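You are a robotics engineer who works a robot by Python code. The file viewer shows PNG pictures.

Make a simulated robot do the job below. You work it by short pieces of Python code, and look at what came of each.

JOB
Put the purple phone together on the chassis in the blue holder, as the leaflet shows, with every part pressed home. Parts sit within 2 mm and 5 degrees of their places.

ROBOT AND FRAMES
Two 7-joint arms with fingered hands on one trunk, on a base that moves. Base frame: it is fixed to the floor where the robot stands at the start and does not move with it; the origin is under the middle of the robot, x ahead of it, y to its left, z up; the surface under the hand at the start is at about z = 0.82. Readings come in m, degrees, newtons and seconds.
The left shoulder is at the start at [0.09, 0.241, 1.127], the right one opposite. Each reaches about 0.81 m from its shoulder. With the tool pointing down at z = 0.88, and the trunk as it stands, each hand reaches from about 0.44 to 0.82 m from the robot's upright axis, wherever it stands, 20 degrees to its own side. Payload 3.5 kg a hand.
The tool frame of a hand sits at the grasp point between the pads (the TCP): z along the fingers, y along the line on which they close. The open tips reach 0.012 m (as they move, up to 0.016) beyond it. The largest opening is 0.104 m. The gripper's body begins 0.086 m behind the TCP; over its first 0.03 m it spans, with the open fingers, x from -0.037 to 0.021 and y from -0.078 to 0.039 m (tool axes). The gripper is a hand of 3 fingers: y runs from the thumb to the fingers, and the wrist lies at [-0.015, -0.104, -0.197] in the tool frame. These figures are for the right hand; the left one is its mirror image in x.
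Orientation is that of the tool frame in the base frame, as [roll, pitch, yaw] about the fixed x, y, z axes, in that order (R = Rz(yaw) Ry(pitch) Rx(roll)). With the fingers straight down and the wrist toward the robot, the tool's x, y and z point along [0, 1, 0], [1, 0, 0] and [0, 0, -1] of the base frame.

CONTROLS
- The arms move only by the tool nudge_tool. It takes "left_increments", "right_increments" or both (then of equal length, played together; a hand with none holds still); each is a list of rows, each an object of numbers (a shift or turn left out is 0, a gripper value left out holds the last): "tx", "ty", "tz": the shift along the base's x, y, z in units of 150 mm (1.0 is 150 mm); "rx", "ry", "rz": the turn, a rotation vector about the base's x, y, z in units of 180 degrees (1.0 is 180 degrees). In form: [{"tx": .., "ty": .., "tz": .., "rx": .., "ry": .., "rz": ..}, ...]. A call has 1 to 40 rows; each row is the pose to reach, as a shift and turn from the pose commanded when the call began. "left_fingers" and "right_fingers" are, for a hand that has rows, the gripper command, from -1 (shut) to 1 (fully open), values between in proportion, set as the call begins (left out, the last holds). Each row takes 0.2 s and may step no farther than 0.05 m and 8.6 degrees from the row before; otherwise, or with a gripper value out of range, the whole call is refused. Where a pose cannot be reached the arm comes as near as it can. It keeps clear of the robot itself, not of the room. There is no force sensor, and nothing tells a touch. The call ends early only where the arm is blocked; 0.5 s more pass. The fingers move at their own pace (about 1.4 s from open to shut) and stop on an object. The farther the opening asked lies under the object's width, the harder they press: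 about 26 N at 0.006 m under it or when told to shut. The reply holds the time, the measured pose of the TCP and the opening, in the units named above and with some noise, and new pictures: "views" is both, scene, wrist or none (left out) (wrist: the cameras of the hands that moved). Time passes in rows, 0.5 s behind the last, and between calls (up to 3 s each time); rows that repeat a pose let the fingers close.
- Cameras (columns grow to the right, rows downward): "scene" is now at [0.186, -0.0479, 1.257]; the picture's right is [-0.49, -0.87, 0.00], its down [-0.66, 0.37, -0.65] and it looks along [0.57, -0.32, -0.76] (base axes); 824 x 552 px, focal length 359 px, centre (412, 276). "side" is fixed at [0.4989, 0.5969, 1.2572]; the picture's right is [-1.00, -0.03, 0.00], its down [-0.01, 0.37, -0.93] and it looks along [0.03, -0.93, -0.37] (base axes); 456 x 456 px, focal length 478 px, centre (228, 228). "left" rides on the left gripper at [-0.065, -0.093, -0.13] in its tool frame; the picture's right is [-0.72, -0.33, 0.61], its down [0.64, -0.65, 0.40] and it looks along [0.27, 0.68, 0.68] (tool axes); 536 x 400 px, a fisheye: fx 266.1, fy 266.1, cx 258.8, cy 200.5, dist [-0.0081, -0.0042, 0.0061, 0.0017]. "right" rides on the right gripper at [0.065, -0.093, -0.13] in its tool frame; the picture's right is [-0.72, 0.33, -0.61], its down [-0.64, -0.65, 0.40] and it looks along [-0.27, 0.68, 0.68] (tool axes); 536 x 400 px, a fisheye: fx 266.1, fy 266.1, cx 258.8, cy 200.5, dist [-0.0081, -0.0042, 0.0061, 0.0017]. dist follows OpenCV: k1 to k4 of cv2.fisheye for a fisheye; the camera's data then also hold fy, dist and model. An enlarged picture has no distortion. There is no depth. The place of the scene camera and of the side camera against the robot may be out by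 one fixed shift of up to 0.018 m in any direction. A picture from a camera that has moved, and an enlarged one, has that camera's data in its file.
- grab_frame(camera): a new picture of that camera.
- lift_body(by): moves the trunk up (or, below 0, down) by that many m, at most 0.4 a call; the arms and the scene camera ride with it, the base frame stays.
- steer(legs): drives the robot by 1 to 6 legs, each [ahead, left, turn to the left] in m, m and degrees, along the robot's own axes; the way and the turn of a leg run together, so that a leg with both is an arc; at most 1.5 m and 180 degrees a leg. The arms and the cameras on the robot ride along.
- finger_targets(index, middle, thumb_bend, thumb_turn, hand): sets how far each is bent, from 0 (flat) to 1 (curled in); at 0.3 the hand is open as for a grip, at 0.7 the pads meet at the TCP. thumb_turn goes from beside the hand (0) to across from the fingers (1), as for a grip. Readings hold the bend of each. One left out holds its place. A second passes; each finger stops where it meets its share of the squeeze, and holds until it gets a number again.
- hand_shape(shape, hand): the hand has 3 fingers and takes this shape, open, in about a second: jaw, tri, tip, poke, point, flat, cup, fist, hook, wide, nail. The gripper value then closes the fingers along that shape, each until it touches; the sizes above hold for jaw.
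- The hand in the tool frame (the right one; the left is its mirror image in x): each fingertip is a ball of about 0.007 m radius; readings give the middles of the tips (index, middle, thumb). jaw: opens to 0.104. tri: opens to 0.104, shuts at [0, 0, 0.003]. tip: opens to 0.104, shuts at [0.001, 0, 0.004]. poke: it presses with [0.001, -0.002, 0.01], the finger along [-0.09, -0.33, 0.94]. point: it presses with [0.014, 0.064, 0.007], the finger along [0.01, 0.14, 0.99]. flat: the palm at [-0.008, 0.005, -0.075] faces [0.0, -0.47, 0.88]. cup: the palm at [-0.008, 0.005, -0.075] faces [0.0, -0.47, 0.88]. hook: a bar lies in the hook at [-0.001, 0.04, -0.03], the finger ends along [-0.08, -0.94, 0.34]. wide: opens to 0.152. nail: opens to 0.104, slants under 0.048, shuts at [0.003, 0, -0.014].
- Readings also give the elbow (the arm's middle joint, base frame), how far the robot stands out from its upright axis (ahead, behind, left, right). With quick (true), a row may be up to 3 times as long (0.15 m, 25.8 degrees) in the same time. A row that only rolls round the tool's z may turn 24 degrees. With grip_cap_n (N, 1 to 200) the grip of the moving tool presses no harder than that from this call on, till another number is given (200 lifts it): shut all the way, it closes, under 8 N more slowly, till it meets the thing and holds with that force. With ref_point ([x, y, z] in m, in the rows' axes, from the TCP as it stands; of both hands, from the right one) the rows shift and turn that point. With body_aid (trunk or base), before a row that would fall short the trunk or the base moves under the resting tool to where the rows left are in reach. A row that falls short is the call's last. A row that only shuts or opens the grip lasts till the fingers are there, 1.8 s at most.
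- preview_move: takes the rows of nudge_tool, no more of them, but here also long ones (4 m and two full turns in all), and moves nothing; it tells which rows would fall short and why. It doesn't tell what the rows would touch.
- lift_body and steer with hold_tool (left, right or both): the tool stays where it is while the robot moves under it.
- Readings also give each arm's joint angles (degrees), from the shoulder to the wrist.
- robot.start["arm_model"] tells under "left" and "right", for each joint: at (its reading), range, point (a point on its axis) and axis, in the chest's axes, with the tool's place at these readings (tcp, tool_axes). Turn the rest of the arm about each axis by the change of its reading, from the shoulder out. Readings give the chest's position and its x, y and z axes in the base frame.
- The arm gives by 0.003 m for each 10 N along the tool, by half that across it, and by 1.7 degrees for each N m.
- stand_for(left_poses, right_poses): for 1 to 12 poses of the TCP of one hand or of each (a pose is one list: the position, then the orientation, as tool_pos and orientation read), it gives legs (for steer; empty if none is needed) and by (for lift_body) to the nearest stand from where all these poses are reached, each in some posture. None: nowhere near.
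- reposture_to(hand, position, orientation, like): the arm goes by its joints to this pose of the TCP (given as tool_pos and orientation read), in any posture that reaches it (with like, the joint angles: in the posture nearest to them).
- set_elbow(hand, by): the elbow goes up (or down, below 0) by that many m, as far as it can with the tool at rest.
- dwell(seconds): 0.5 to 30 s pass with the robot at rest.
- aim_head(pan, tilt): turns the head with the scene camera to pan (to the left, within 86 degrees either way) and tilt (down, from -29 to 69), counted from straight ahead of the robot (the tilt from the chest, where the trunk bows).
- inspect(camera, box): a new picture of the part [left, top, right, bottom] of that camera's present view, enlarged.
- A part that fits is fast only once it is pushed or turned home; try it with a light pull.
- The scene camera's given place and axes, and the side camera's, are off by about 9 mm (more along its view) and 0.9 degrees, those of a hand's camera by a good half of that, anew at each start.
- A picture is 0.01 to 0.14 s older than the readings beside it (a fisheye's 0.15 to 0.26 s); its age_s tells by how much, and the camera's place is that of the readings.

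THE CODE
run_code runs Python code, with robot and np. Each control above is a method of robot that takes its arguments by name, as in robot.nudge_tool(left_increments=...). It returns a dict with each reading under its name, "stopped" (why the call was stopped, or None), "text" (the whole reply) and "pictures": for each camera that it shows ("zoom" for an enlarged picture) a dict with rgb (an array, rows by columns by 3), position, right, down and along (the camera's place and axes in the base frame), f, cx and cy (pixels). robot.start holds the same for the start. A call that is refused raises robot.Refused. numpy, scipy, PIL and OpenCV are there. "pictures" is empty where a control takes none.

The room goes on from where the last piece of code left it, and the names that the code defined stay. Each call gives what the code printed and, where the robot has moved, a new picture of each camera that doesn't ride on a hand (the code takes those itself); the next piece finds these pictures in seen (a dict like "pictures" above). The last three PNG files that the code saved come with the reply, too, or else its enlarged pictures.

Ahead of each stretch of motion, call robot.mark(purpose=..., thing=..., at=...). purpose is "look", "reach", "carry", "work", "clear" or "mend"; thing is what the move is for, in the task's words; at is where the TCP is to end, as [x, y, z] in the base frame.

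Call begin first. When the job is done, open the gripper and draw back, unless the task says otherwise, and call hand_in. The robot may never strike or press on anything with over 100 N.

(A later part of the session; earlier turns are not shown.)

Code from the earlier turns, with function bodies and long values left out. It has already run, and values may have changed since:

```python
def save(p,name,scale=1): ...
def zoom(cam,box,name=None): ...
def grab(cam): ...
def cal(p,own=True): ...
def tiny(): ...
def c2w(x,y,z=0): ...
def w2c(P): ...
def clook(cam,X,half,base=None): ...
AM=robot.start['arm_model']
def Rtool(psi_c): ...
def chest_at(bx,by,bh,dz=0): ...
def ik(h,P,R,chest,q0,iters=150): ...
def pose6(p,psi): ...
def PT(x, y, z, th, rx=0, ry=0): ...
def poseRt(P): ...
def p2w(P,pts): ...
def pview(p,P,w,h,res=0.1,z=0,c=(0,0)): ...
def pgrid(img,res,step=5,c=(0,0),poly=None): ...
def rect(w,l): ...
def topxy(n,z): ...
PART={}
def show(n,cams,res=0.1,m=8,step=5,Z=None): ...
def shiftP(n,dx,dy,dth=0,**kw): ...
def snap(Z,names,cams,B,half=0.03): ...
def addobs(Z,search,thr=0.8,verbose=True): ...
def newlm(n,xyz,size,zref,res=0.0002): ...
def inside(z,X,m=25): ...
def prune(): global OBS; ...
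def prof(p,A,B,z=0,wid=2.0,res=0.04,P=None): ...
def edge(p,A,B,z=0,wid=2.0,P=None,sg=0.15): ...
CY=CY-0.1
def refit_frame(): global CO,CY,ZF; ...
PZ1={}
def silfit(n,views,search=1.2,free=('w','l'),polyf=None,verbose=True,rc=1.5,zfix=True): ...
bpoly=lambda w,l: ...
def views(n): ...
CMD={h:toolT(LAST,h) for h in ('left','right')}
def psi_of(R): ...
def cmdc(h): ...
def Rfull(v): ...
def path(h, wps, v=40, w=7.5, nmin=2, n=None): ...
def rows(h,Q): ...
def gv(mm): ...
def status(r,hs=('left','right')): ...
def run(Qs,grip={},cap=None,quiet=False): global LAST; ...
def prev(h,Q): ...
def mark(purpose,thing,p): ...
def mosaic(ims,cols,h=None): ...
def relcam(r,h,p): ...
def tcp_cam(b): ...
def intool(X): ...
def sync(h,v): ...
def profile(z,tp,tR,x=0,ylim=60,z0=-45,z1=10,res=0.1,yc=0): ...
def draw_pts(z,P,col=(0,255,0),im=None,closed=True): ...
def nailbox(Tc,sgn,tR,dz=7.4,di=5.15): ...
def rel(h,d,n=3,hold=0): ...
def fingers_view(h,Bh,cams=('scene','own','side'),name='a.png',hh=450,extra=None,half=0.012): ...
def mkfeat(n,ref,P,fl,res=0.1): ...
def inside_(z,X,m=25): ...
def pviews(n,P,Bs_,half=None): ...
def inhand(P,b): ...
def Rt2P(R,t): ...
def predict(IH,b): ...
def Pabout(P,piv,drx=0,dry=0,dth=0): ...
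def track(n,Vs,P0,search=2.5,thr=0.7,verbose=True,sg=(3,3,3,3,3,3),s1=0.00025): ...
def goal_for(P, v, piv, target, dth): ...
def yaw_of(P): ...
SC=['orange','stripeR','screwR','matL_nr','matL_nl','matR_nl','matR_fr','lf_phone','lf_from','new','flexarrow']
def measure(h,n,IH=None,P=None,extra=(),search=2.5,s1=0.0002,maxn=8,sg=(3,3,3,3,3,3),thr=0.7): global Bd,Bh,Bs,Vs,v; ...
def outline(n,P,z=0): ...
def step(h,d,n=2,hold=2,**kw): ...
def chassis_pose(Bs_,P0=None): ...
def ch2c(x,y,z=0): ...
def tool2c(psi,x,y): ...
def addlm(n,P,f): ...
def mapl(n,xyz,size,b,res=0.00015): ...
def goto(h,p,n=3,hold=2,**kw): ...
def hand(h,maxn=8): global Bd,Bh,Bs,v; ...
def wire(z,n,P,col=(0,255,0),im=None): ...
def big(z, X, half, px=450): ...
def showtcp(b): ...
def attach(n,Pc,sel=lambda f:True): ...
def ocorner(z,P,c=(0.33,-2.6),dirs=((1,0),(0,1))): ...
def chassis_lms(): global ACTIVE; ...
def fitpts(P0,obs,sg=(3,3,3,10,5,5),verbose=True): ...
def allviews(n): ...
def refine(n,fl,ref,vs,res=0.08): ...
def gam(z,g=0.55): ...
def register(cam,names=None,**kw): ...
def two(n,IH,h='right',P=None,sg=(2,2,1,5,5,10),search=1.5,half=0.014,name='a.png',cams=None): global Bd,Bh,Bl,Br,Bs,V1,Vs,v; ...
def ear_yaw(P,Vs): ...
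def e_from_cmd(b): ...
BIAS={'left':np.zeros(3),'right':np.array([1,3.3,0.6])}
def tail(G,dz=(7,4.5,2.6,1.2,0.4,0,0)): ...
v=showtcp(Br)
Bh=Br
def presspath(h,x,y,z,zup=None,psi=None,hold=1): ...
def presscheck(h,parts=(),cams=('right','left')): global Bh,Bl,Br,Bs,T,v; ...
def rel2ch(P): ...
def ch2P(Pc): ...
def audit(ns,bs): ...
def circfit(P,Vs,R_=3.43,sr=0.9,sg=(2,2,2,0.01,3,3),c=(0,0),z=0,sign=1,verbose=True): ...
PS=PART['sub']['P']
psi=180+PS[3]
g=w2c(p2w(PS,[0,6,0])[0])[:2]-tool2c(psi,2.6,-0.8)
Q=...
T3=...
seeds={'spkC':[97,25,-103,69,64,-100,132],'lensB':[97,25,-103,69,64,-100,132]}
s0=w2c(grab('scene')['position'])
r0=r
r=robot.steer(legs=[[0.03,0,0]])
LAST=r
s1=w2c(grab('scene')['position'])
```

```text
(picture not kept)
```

```python
Bs=register('scene',SC,maxn=8); PC=chassis_pose([Bs]); chassis_lms()
Bl=register('left',maxn=10); vl=showtcp(Bl); Br=register('right',maxn=10); vr=showtcp(Br)
A=audit(['vib'],[Bs,Br])
save(Bs,'a.png')
```

```text
scene reg n 8 of 9 med 0.03 max 0.14 e [0.06 0.01 0.  ] [ 1.5 -0.4 -0. ] 
chassis pose [ 0.37  0.14 -0.03 -0.08  0.    0.04] sd [0.02 0.02 0.03 0.02 0.02 0.02] {'scene0': '14/14 0.02', 'scene1': '10/10 0.02'}
left reg n 12 of 17 med 0.07 max 0.10 e [ 0.01 -0.09  0.1 ] [-1.2 -1.  -1.3] 
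left tcp by camera [-214.56   38.14   55.42    0.01    0.25   -0.01] minus cmd [ 0.85 -2.15  0.42  0.01  0.25 -0.01]
right reg n 15 of 22 med 0.07 max 0.26 e [ 0.01  0.12 -0.07] [ 1.  -2.7 -1.3] 
right tcp by camera [ 78.84  13.08  35.86 181.02   0.03  -0.15] minus cmd [-0.75 -2.22  1.86  0.02  0.03 -0.15]
vib [ 65.98 -28.66   3.14   1.32  -1.17  -0.43] off seat [ 0.18 -0.26  0.04  1.32] 14
at 99 s; pictures: a.png
```

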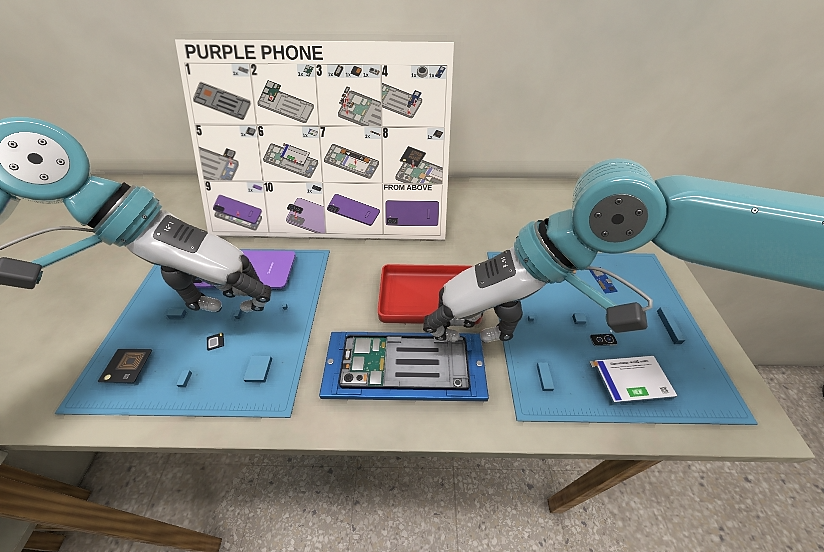

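```python
import inspect as _i
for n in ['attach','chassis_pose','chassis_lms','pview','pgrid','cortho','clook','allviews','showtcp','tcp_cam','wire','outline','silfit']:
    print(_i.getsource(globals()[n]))
Bs=register('scene',SC,maxn=5)
save(Bs,'a.png',2)
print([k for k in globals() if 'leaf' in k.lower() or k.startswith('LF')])
import os; print(os.listdir('.'))
```

```text
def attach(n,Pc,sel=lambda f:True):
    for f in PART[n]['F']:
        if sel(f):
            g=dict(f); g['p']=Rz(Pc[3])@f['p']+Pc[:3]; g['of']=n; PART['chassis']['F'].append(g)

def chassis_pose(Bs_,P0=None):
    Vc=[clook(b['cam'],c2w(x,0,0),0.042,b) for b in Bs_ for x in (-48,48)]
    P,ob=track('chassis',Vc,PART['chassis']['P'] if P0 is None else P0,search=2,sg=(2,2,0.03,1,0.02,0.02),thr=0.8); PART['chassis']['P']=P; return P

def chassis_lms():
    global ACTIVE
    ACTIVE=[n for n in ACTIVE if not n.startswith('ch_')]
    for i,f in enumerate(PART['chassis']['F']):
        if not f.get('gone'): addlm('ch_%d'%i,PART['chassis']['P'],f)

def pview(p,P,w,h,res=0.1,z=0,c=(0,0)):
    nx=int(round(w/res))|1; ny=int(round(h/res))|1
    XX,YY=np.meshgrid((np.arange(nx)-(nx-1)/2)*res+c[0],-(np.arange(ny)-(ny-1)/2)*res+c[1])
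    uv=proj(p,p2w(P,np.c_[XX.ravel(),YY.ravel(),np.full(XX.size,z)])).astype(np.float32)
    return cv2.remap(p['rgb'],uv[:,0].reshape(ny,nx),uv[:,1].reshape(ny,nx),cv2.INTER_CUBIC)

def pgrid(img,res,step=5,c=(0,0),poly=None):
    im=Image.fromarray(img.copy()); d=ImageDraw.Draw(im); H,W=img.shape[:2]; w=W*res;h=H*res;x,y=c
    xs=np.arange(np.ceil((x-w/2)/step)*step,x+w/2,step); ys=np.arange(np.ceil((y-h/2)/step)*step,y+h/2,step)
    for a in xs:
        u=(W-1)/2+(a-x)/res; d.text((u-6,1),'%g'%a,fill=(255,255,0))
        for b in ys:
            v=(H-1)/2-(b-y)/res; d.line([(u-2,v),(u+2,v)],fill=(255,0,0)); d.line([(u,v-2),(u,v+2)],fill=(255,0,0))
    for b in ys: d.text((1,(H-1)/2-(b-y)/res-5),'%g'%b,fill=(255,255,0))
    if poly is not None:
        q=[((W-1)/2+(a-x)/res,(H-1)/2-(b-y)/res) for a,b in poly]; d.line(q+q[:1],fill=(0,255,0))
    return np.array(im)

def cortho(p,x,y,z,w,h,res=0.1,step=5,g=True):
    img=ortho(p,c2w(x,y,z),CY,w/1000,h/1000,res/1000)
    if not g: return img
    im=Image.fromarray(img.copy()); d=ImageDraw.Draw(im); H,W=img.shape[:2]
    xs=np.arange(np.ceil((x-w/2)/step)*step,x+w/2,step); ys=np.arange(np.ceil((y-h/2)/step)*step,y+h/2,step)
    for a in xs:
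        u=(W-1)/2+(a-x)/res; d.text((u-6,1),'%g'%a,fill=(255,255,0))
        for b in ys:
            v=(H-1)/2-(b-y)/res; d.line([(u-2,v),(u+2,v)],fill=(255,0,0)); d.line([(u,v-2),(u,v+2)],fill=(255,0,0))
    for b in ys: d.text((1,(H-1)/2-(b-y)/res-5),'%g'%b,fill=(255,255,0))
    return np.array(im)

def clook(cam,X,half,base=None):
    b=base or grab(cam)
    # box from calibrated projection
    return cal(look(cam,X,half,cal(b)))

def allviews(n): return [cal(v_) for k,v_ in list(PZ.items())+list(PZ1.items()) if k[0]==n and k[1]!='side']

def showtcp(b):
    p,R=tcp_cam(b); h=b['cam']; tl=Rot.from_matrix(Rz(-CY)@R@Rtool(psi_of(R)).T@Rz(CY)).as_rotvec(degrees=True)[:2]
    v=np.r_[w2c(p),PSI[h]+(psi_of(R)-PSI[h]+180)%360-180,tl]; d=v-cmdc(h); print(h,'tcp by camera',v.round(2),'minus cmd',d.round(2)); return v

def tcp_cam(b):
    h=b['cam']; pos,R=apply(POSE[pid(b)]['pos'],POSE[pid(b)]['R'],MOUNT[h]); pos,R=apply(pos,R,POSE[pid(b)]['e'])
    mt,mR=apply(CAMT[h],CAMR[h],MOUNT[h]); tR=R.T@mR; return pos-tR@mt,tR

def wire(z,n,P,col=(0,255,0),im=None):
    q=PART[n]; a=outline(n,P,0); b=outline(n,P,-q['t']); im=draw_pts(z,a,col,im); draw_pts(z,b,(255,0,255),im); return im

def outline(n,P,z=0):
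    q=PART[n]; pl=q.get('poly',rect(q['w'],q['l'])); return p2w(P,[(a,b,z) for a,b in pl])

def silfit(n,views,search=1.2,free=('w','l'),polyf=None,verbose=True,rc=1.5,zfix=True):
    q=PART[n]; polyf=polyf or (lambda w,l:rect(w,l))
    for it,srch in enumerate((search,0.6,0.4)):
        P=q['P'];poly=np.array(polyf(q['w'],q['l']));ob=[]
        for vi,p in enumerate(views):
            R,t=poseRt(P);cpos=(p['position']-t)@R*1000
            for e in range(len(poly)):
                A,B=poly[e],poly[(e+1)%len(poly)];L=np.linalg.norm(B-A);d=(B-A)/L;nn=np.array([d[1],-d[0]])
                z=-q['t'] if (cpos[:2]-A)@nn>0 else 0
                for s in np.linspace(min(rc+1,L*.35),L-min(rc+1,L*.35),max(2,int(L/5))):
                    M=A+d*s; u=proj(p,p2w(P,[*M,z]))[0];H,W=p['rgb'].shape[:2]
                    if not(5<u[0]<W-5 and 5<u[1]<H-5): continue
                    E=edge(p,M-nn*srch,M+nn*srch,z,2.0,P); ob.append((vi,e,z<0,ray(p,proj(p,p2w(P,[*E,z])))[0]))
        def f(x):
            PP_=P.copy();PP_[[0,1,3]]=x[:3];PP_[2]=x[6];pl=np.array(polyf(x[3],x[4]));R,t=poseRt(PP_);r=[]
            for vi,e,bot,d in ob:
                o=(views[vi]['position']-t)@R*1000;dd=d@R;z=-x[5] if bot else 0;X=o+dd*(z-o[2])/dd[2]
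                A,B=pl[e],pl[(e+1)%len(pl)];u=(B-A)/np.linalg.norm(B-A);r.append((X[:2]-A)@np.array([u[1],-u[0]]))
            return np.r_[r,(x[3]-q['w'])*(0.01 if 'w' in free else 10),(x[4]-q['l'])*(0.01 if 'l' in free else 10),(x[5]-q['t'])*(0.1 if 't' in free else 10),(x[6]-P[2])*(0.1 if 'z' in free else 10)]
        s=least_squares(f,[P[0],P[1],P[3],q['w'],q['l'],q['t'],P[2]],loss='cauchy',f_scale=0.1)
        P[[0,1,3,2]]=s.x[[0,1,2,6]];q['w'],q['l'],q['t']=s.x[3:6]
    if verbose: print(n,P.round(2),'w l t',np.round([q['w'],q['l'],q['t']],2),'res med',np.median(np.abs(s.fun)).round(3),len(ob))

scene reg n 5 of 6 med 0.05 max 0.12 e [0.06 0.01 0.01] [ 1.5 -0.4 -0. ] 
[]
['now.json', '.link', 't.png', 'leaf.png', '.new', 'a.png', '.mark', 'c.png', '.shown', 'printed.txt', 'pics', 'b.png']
at 99 s; pictures: a.png
```

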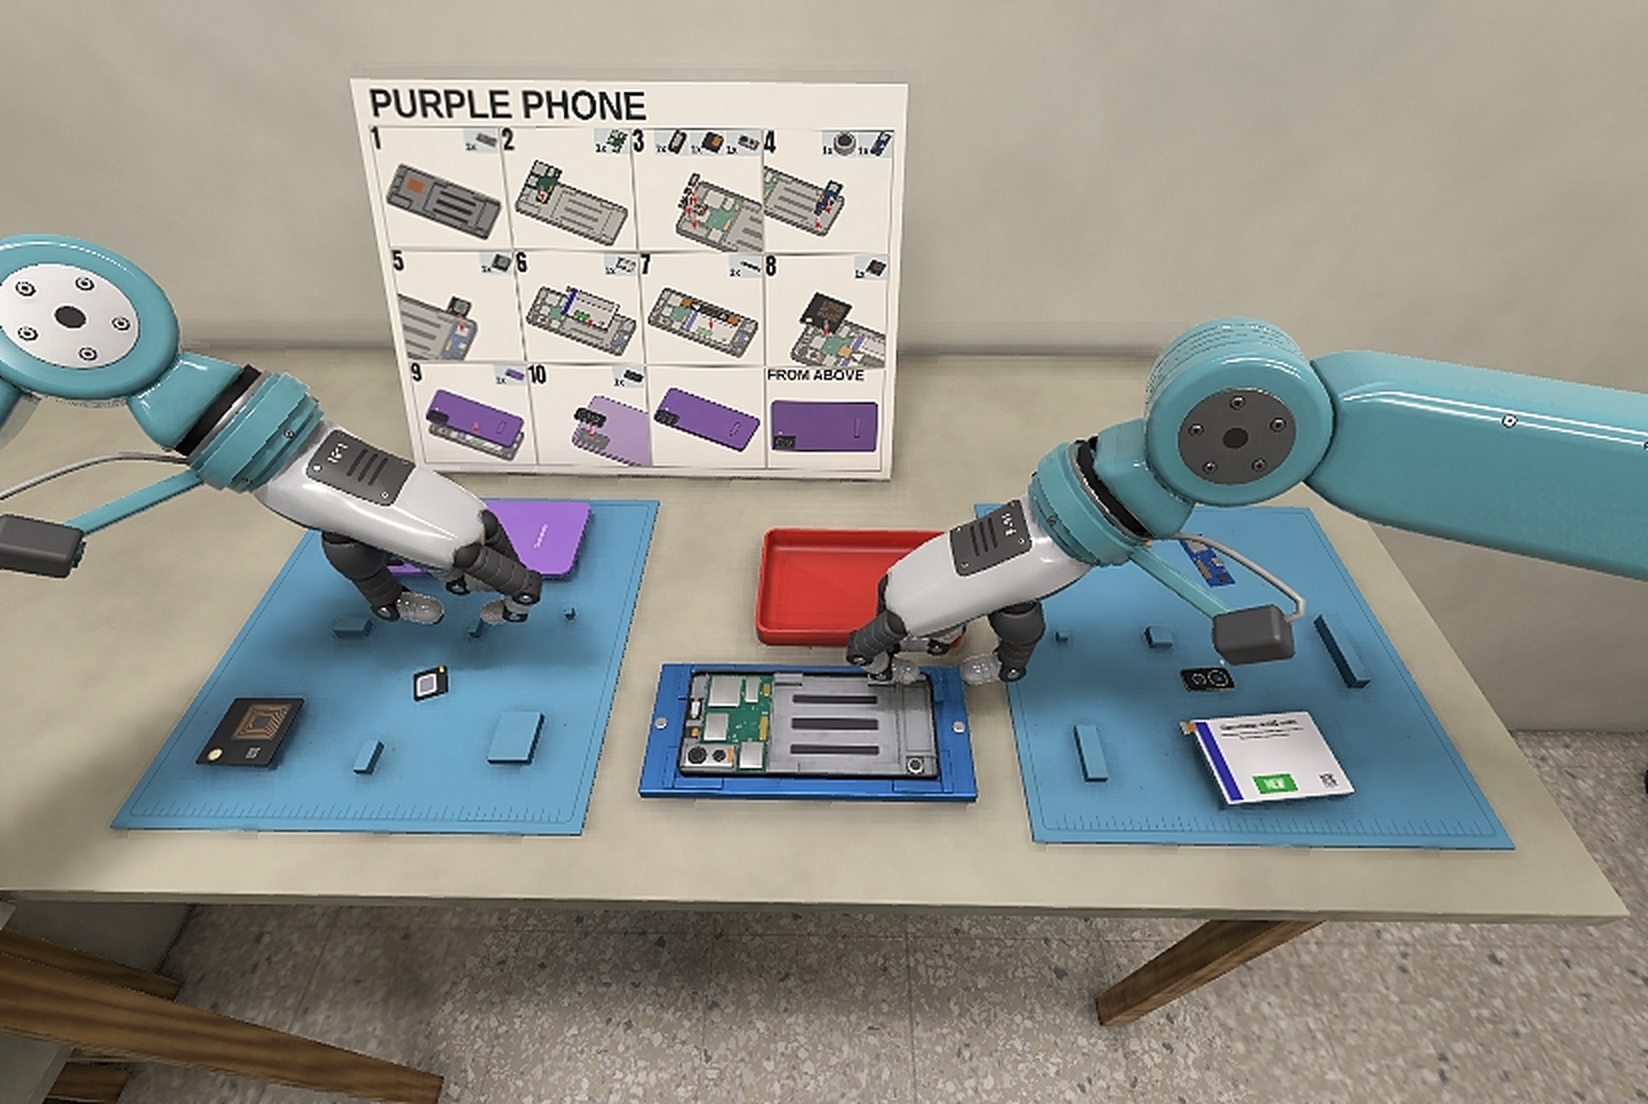

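```python
boxes=[(378,60,454,128),(192,122,268,190),(252,122,328,190),(314,122,390,190),(378,122,454,190),(200,178,276,240),(258,178,334,240),(378,178,454,240)]
LZ=[zoom('scene',b) for b in boxes]
print([z['rgb'].shape for z in LZ])
save(mosaic(LZ[:6],3,540),'a.png')
save(mosaic(LZ[6:],2,540),'b.png')
P=PART['sub']['P']; vs=allviews('sub')
save(mosaic([pgrid(pview(v_,P,36,62,0.08),0.08,5,poly=rect(PART['sub']['w'],PART['sub']['l'])) for v_ in vs],5),'c.png')
```

```text
[(552, 824, 3), (552, 824, 3), (552, 824, 3), (552, 824, 3), (552, 824, 3), (552, 824, 3), (552, 824, 3), (552, 824, 3)]
at 99 s; pictures: a.png, b.png, c.png
```

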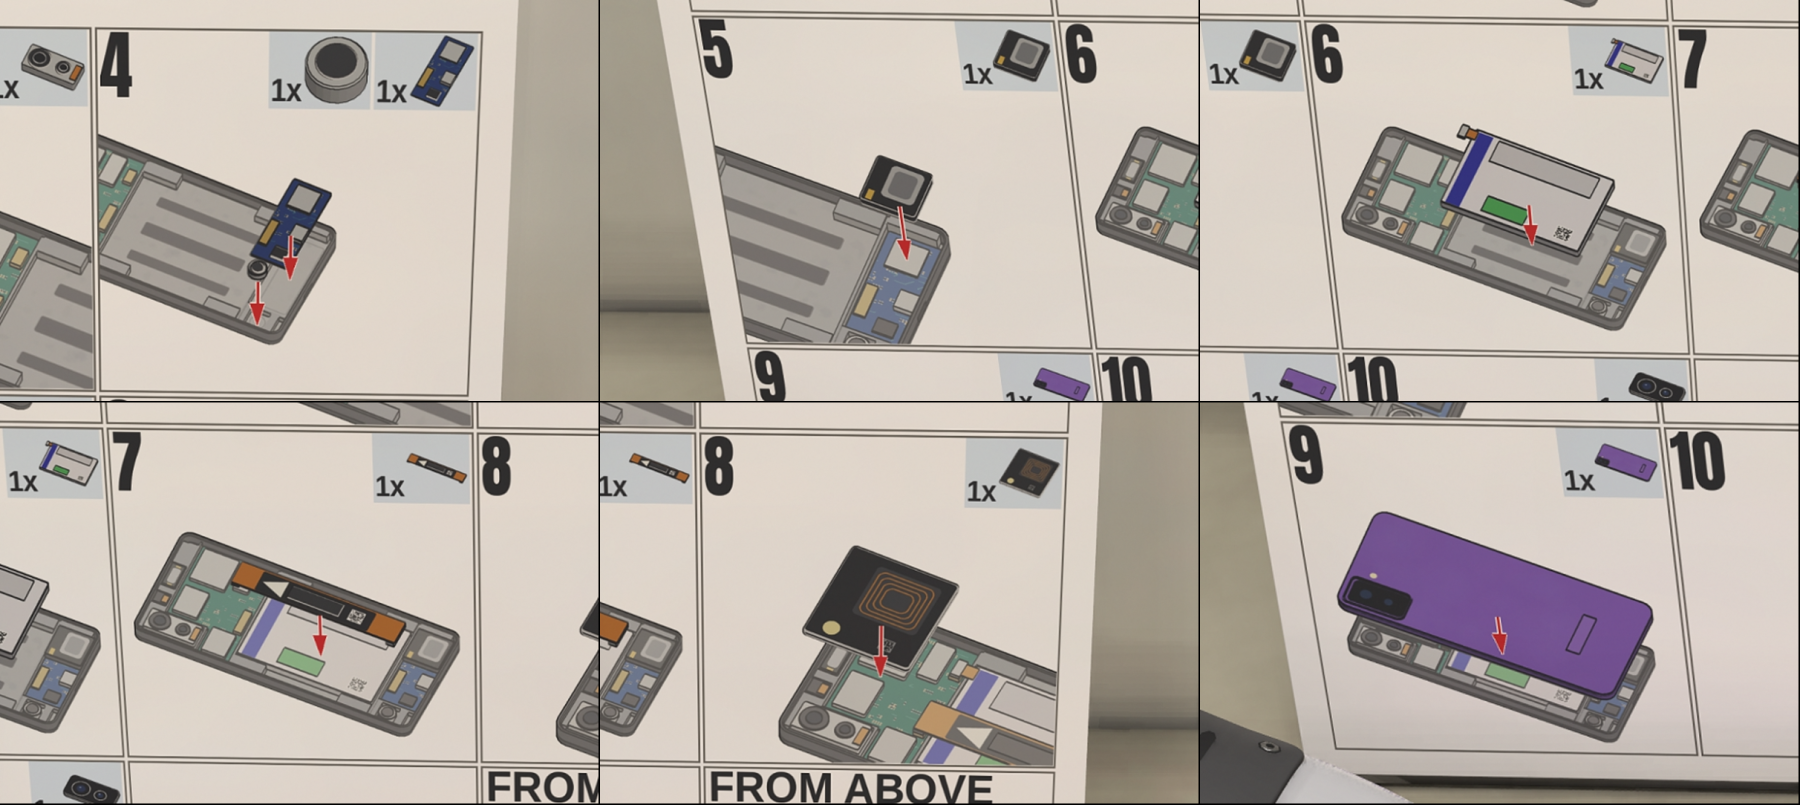

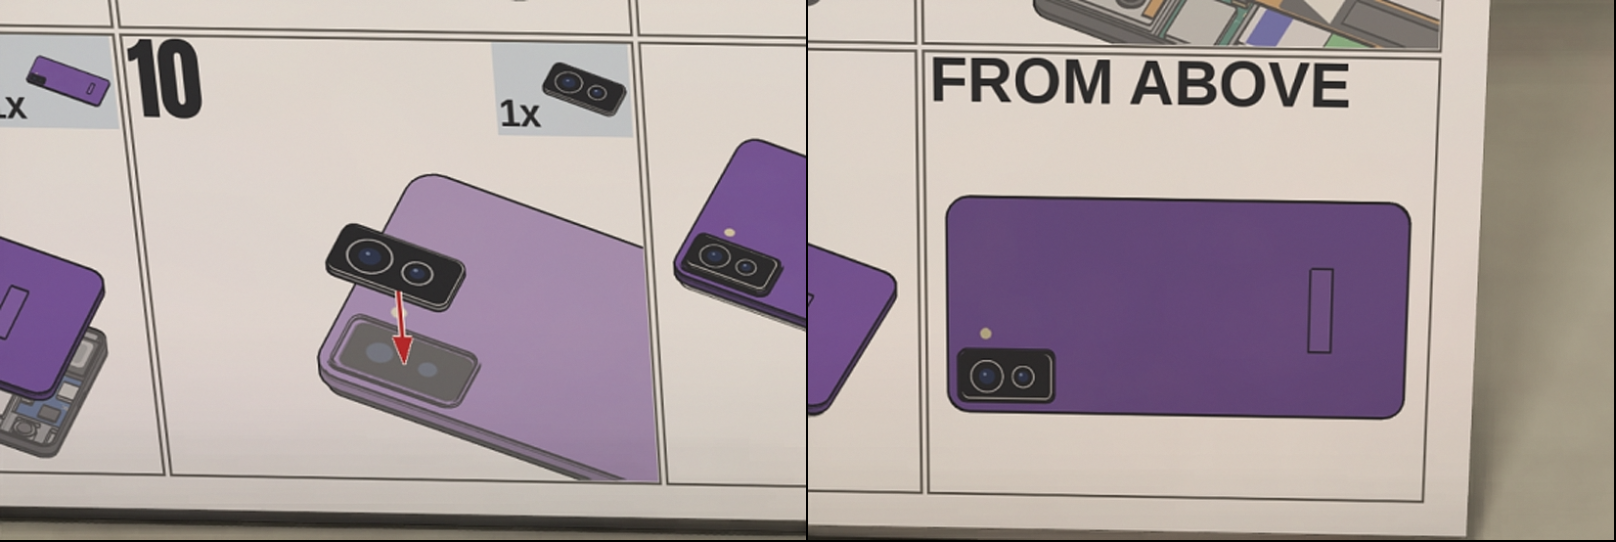

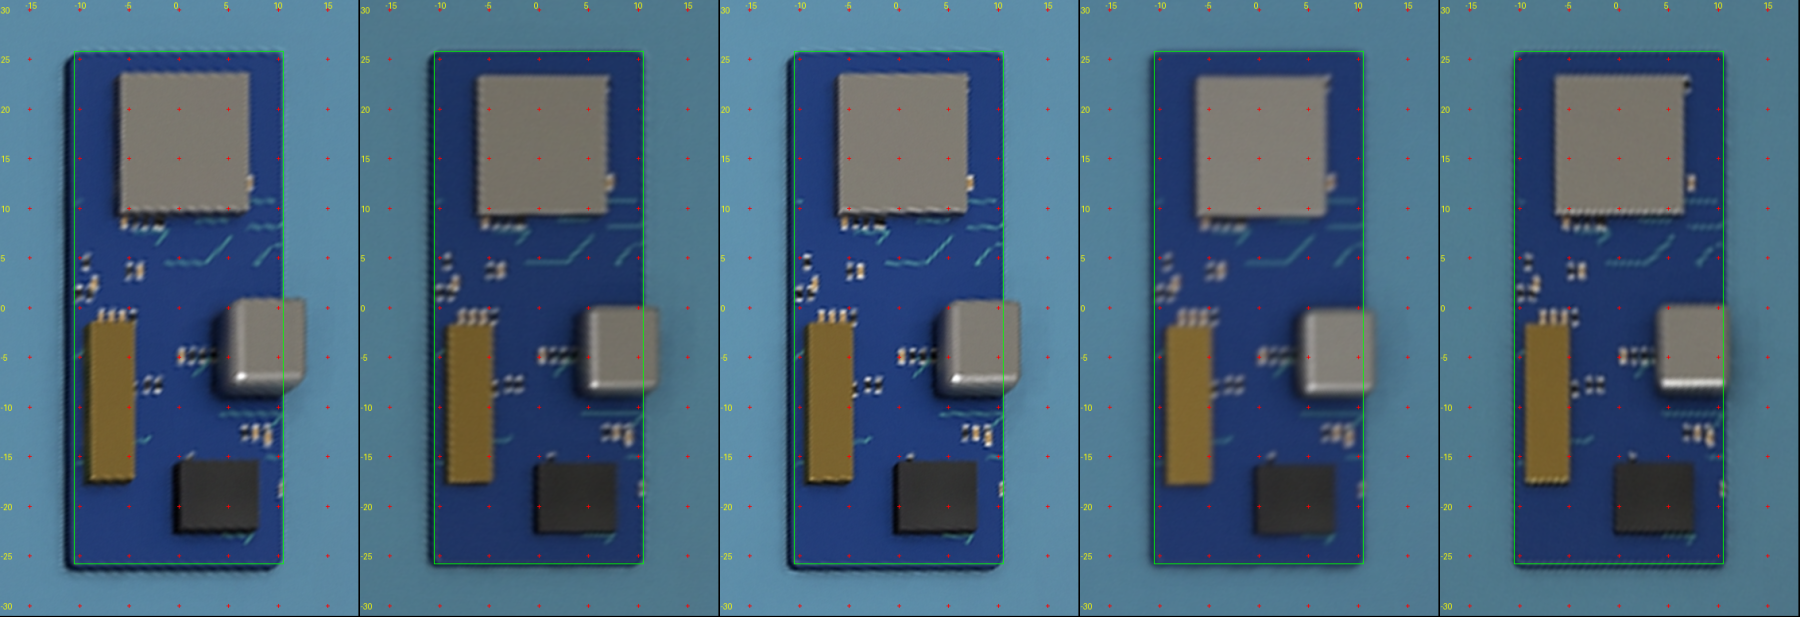

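```python
for h in ('left','right'):
    c=cmdc(h); c[1]-=2.2; sync(h,c)
print(cmdc('left'),cmdc('right'),g,psi)
G=np.array([g[0],g[1],-9.0,psi])
Q=np.r_[path('right',[[190,85,32,186],[G[0],G[1],G[2]+10,psi]],v=42),tail(G)]
print(len(Q)); prev('right',Q)
```

```text
[-215.4113   38.0951   55.        0.        0.        0.    ] [ 79.5887  13.0951  34.     181.       0.       0.    ] [307.7225 160.5378] 190.87232203143824
16
every row is in reach
right fingertips at the last pose, as now bent (base frame): [[0.51, -0.564, 0.837], [0.517, -0.589, 0.87], [0.503, -0.603, 0.838]]
at 99 s; pictures: scene, side
```

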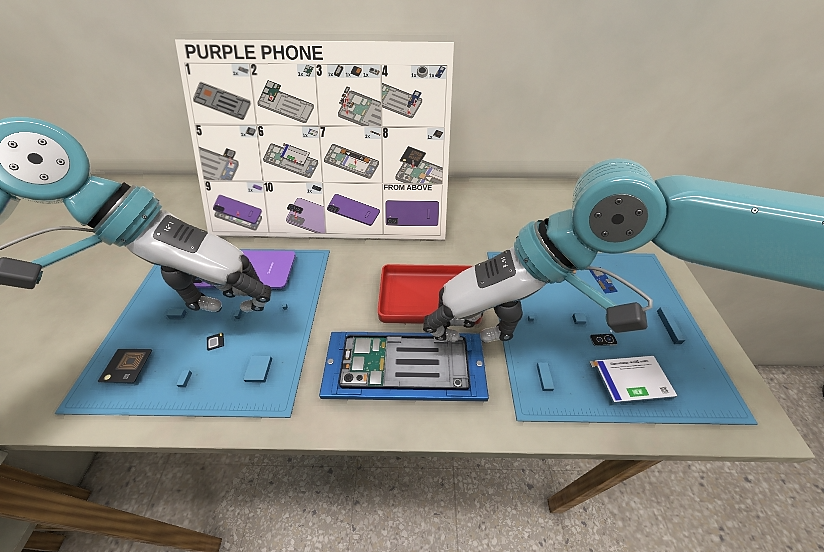

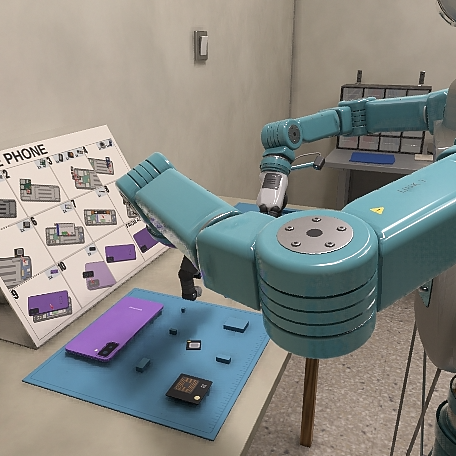

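```python
mark('reach','sub board',[G[0],G[1],-16])
r=run({'right':Q})
PS=measure('right','sub',P=PART['sub']['P'].copy(),sg=(2,2,0.1,2,0.1,0.1))
fingers_view('right',Bh,cams=('scene','own'))
```

```text
right tcp [307.7 161.4 -10.8] psi 190.7 cmd [307.7 160.5  -9.  190.9   0.    0. ] w 24.9 tips [[1.7, 20.4, -13.8], [-8.5, -4.6, -46.8], [2.7, -19.4, -14.9]] bend [0.71, 0.93, 0.5, 1.0] q [85.0, 35.0, -77.0, 41.0, 115.0, -87.0, -98.0]
t 101.9 stopped None chest [0.1148, -0.1365, 1.1326]
right reg n 7 of 20 med 0.07 max 0.11 e [ 0.   -0.08 -0.05] [ 1.4 -1.8  0.3] 
right tcp by camera [306.59 160.09  -8.11 190.83   0.04  -0.13] minus cmd [-1.13 -0.45  0.89 -0.04  0.04 -0.13]
sub pose [310.17 152.39  -8.3   10.88   0.03   0.  ] sd [0.03 0.03 0.04 0.15 0.09 0.1 ] {'scene0': '13/14 0.07', 'right1': '8/12 0.22', 'side2': '0/0 0.00'}
index [286.8 154.6   5.6] thumb [326.1 161.1   6.8]
at 102 s; pictures: scene, side, a.png
```

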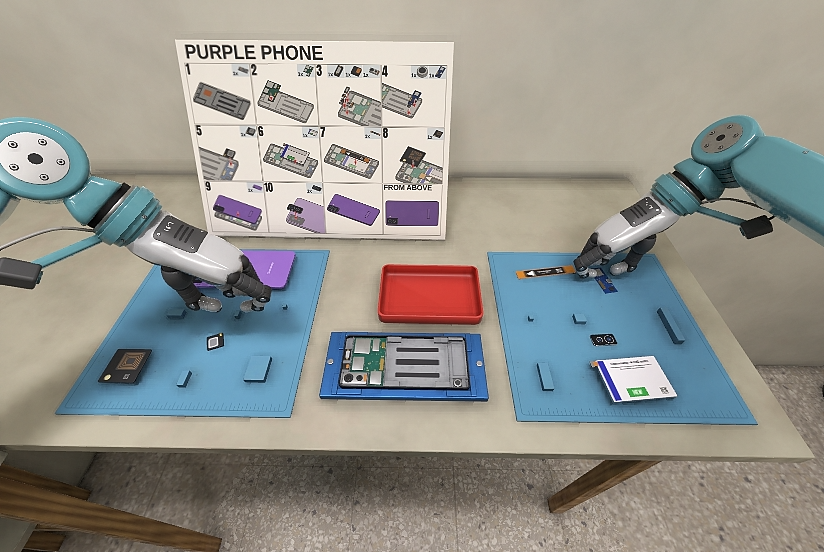

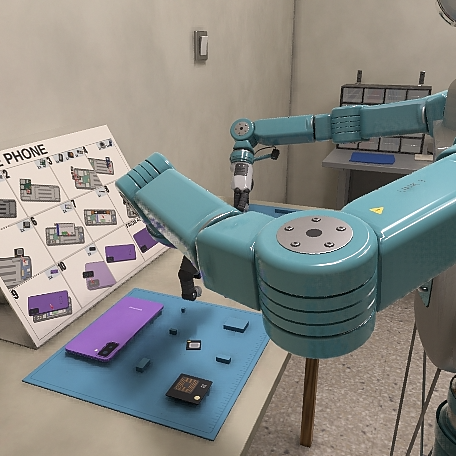

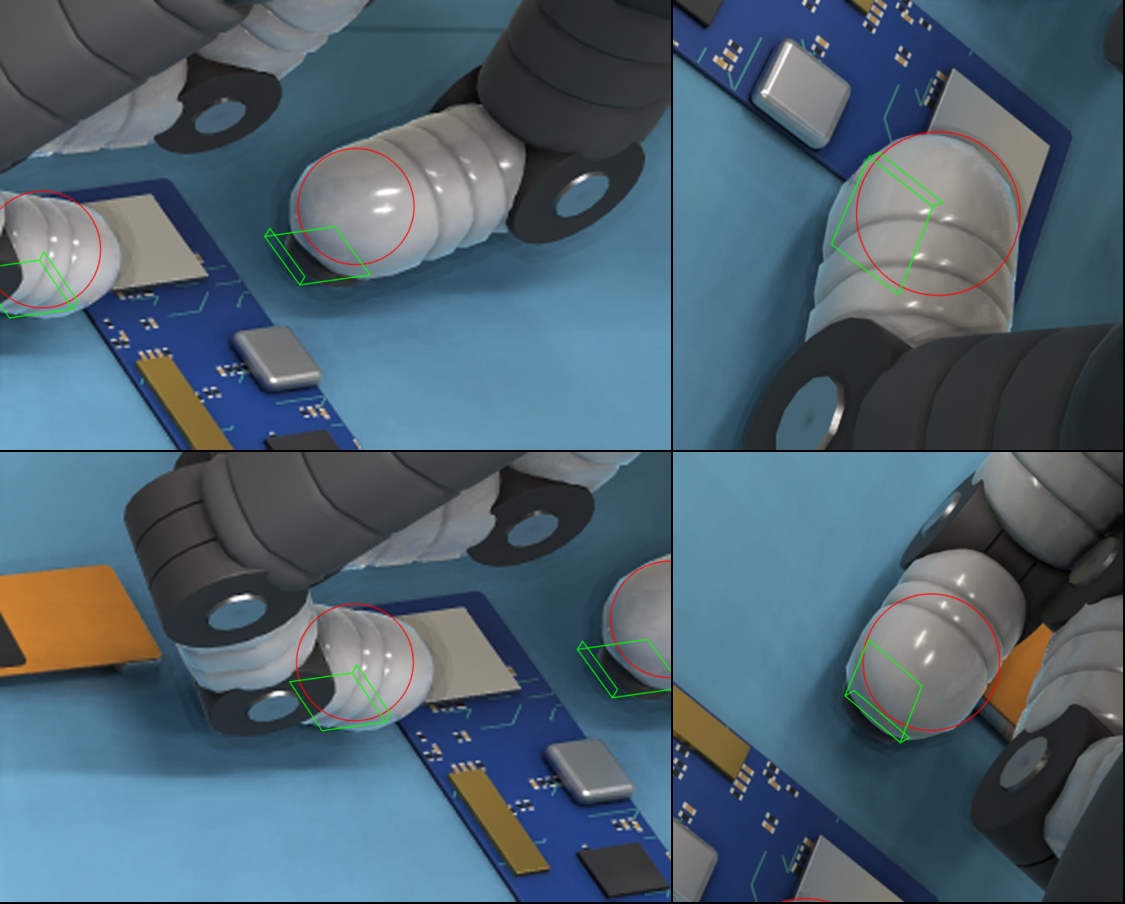

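```python
d=np.r_[g[0]+0.05-v[0],g[1]+0.15-v[1],-16.1-v[2]]; print(d)
r=step('right',d,n=4,hold=2)
v=hand('right')
X=p2w(PS,[0,6,0])[0]
save(mosaic([big(clook('scene',X,0.024,Bs),X,0.022,700),big(clook('right',X,0.024,Bh),X,0.022,700)],2),'a.png'); print(LAST['right_fingertips'],LAST['right_grip_width'])
```

```text
[ 1.1846  0.6017 -7.9898]
right NOT registered ['matS7', 'new']
right reg n 8 of 12 med 0.03 max 0.06 e [-0.09  0.06 -0.08] [ 0.2 -1.1  0.4] 
right tcp by camera [307.41 161.3  -15.34 190.77   0.1   -0.08] minus cmd [-1.5   0.16  1.65 -0.1   0.1  -0.08]
[[0.002, 0.0192, -0.0147], [-0.0085, -0.0046, -0.0468], [0.0027, -0.0194, -0.0149]] 0.0253
at 103 s; pictures: scene, side, a.png
```

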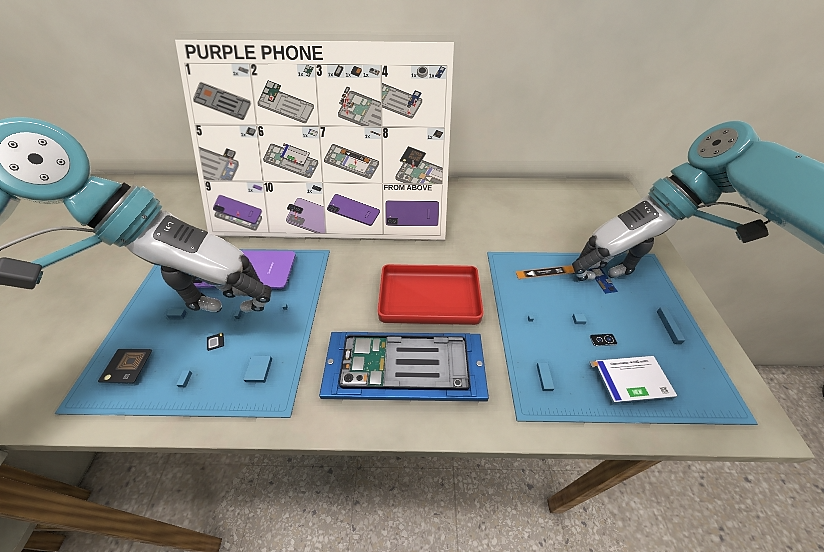

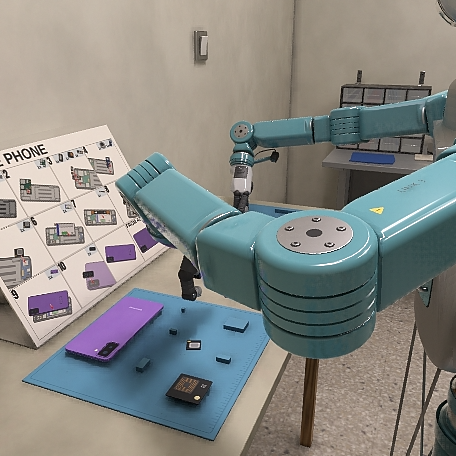

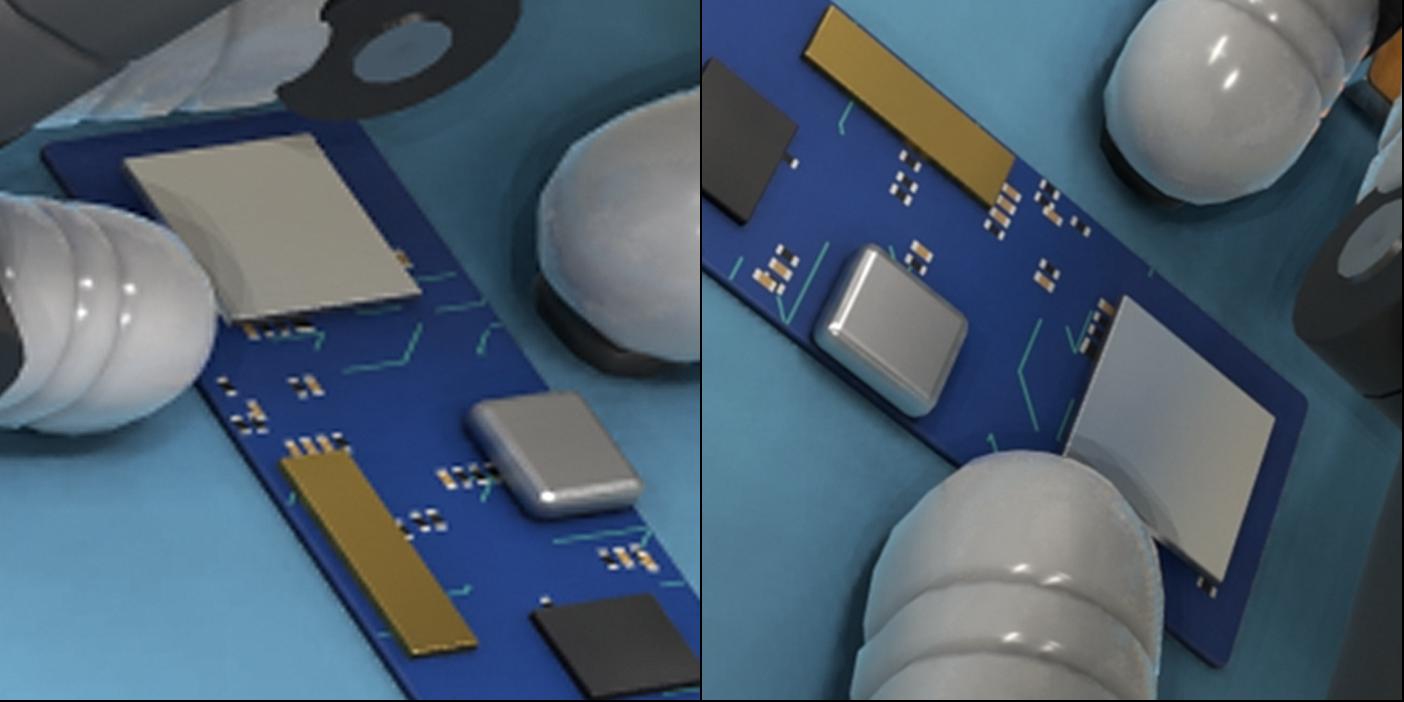

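```python
r=step('right',[0,0,0],n=1,hold=3,grip={'right':0},cap=5); status(r,['right'])
P1=measure('right','sub',P=PS.copy(),search=3,sg=(3,3,2,4,4,4))
X=p2w(P1,[0,6,0])[0]
save(mosaic([wire(big(clook('scene',X,0.028,Bs),X,0.026,700),'sub',P1),wire(big(clook('right',X,0.028,Bh),X,0.026,700),'sub',P1)],2),'a.png')
```

```text
right tcp [309.2 162.9 -16.7] psi 190.6 cmd [308.9 161.1 -17.  190.9   0.    0. ] w 16.0 tips [[3.6, 15.1, -13.0], [-8.9, -4.1, -53.8], [3.2, -17.0, -14.8]] bend [0.73, 0.98, 0.5, 1.0] q [85.0, 34.0, -77.0, 39.0, 115.0, -87.0, -100.0]
t 104.9 stopped None chest [0.1146, -0.1363, 1.1326]
right NOT registered ['matS7']
right reg n 8 of 12 med 0.04 max 0.07 e [-0.07  0.05 -0.06] [ 0.3 -1.1  0.4] 
right tcp by camera [307.27 161.53 -14.92 190.74   0.09  -0.08] minus cmd [-1.64  0.39  2.07 -0.13  0.09 -0.08]
sub pose [310.83 152.17  -8.28  12.7    0.25   0.  ] sd [0.03 0.03 0.04 0.13 0.18 0.35] {'scene0': '14/14 0.06', 'right1': '10/12 0.15', 'side2': '0/0 0.00'}
at 105 s; pictures: scene, side, a.png
```

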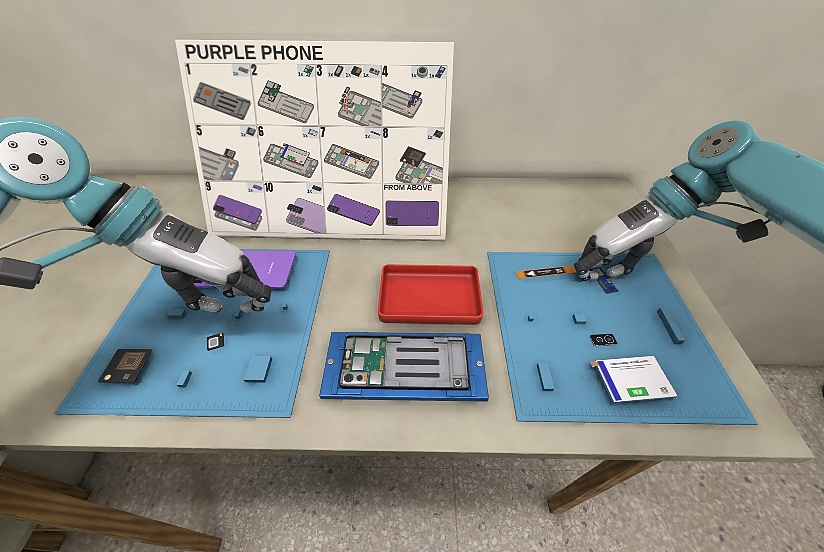

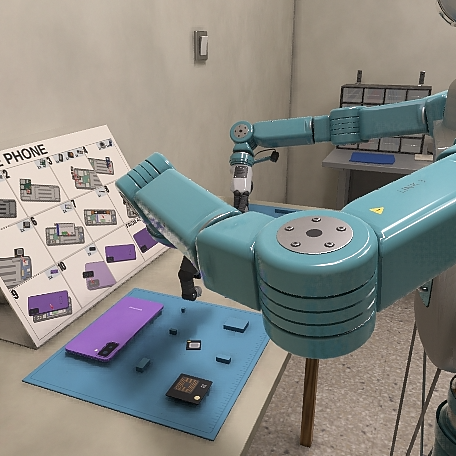

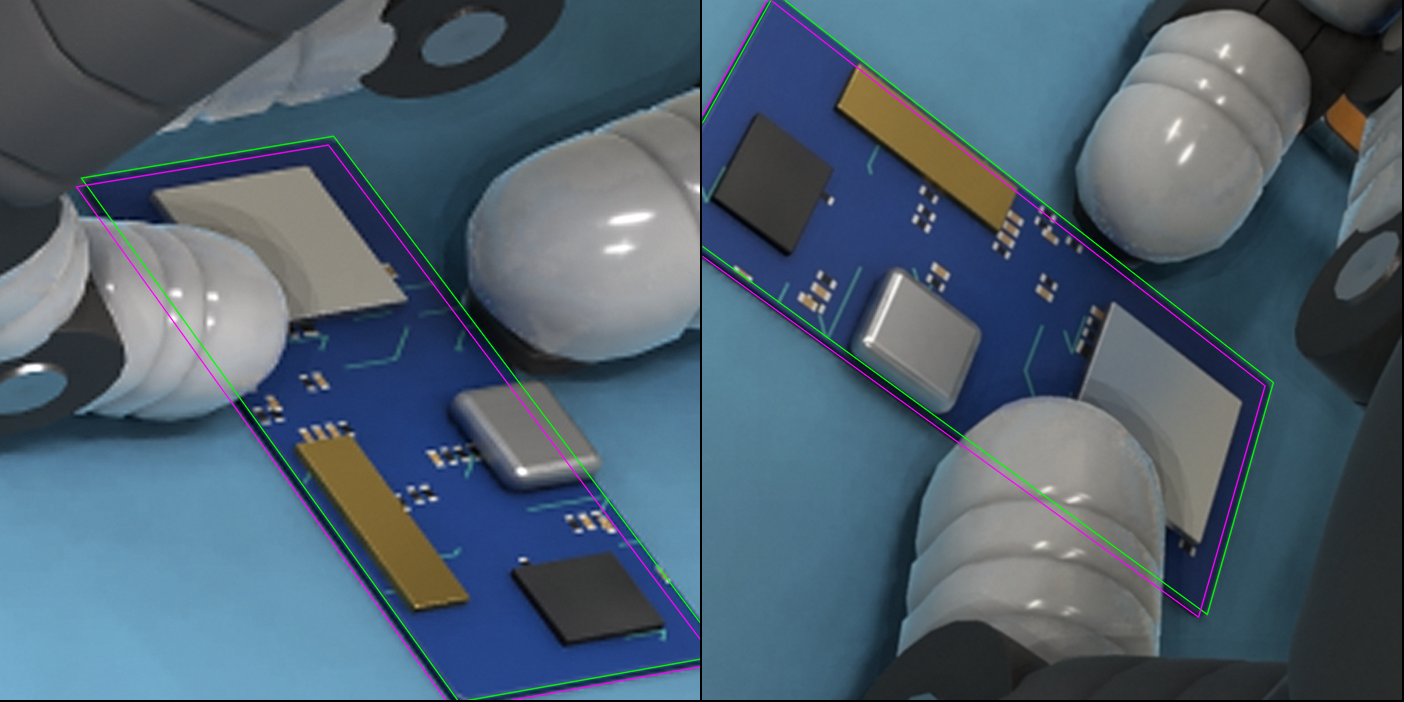

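```python
IH=inhand(P1,Bh)
mark('carry','sub board',[68,14,-1])
c=cmdc('right'); Q=np.array([c+[0,0,dz,0,0,0] for dz in (2,6,12,18,23,25,25,25)])
r=run({'right':Q})
P2=measure('right','sub',IH=IH,search=4,sg=(3,3,3,4,10,4))
X=p2w(P2,[0,2,0])[0]
save(mosaic([wire(big(clook('scene',X,0.034,Bs),X,0.032,700),'sub',P2),wire(big(clook('right',X,0.034,Bh),X,0.032,700),'sub',P2)],2),'a.png')
```

```text
right tcp [306.8 162.1   7.4] psi 190.7 cmd [308.9 161.1   8.  190.9   0.    0. ] w 15.5 tips [[3.6, 15.1, -13.0], [-8.5, -3.2, -56.9], [3.2, -17.0, -14.8]] bend [0.73, 1.0, 0.5, 1.0] q [88.0, 36.0, -79.0, 42.0, 117.0, -87.0, -97.0]
t 106.6 stopped None chest [0.1149, -0.1375, 1.1312]
right reg n 8 of 14 med 0.03 max 0.09 e [-0.11 -0.01  0.03] [ 0.  -2.2  0.9] 
right tcp by camera [306.7  161.26   8.37 190.73   0.09  -0.14] minus cmd [-2.21  0.12  0.36 -0.14  0.09 -0.14]
predicted [310.26 151.9   15.01  12.69   0.23  -0.06]
sub pose [310.16 152.06  14.49  12.68   1.29  -0.61] sd [0.03 0.03 0.04 0.14 0.17 0.36] {'scene0': '13/14 0.06', 'right1': '10/12 0.16', 'side2': '4/5 0.12'}
at 107 s; pictures: scene, side, a.png
```

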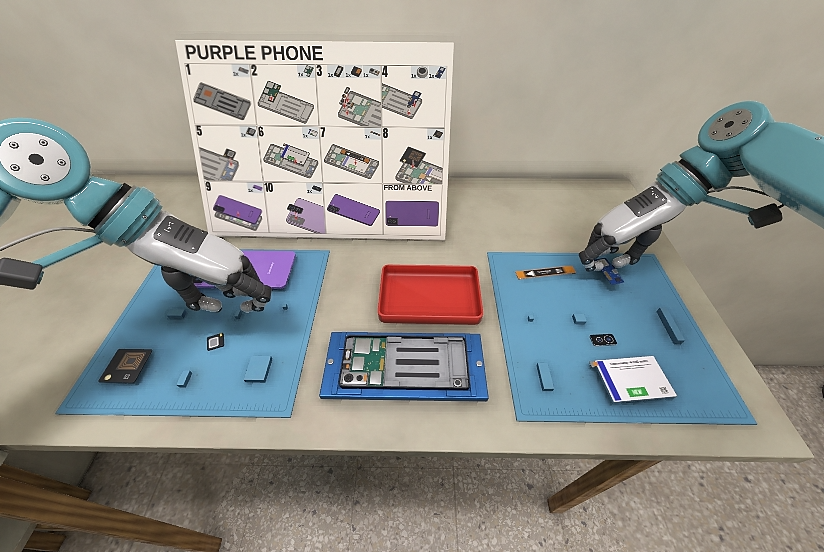

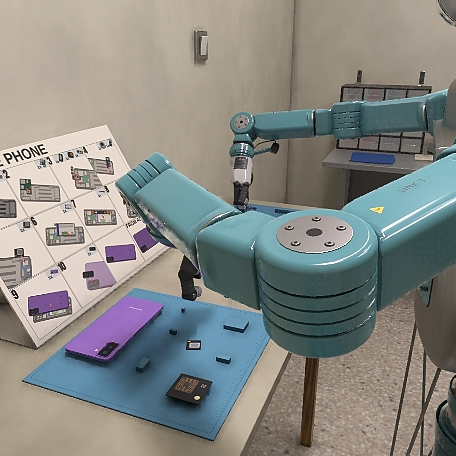

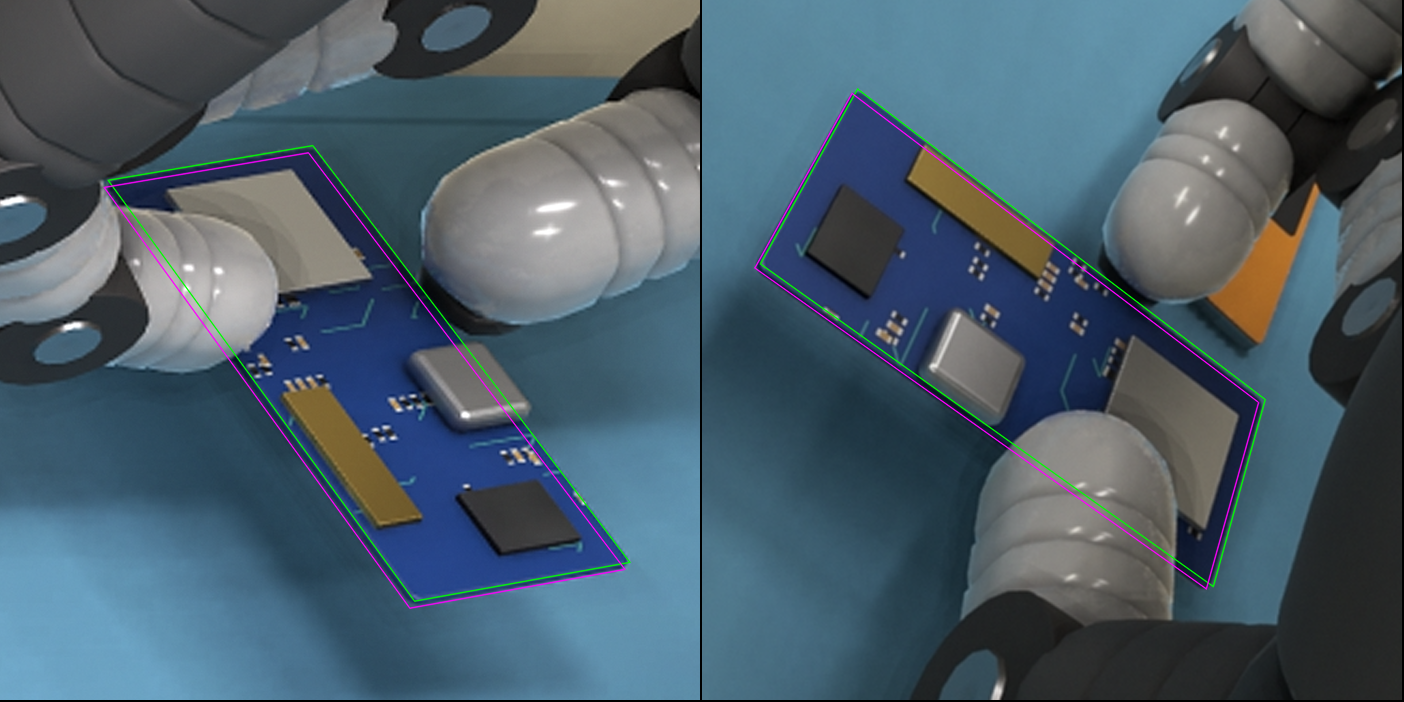

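```python
IH=inhand(P2,Bh); v2=v.copy()
Bl=register('left',maxn=10)
Pc=chassis_pose([Bs,Bl]); chassis_lms()
Vc=[clook(b['cam'],c2w(68,3,0),0.04,b) for b in (Bs,Bl)]
ims=[pgrid(gam({'rgb':pview(z,PART['chassis']['P'],36,78,0.08,z=zz,c=(68,0))},0.75)['rgb'],0.08,5,c=(68,0),poly=np.array(rect(21.08,51.6))+[68.9,5.0]) for z in Vc for zz in (0,2.6)]
save(mosaic(ims,4),'a.png')
```

```text
left reg n 11 of 13 med 0.07 max 0.19 e [0.03 0.1  0.06] [-2.3 -0.9 -0.2] 
chassis pose [ 0.38  0.18 -0.04 -0.07  0.    0.07] sd [0.02 0.01 0.02 0.02 0.02 0.02] {'scene0': '14/14 0.03', 'scene1': '10/10 0.03', 'left2': '14/14 0.04', 'left3': '15/15 0.04'}
at 107 s; pictures: a.png
```

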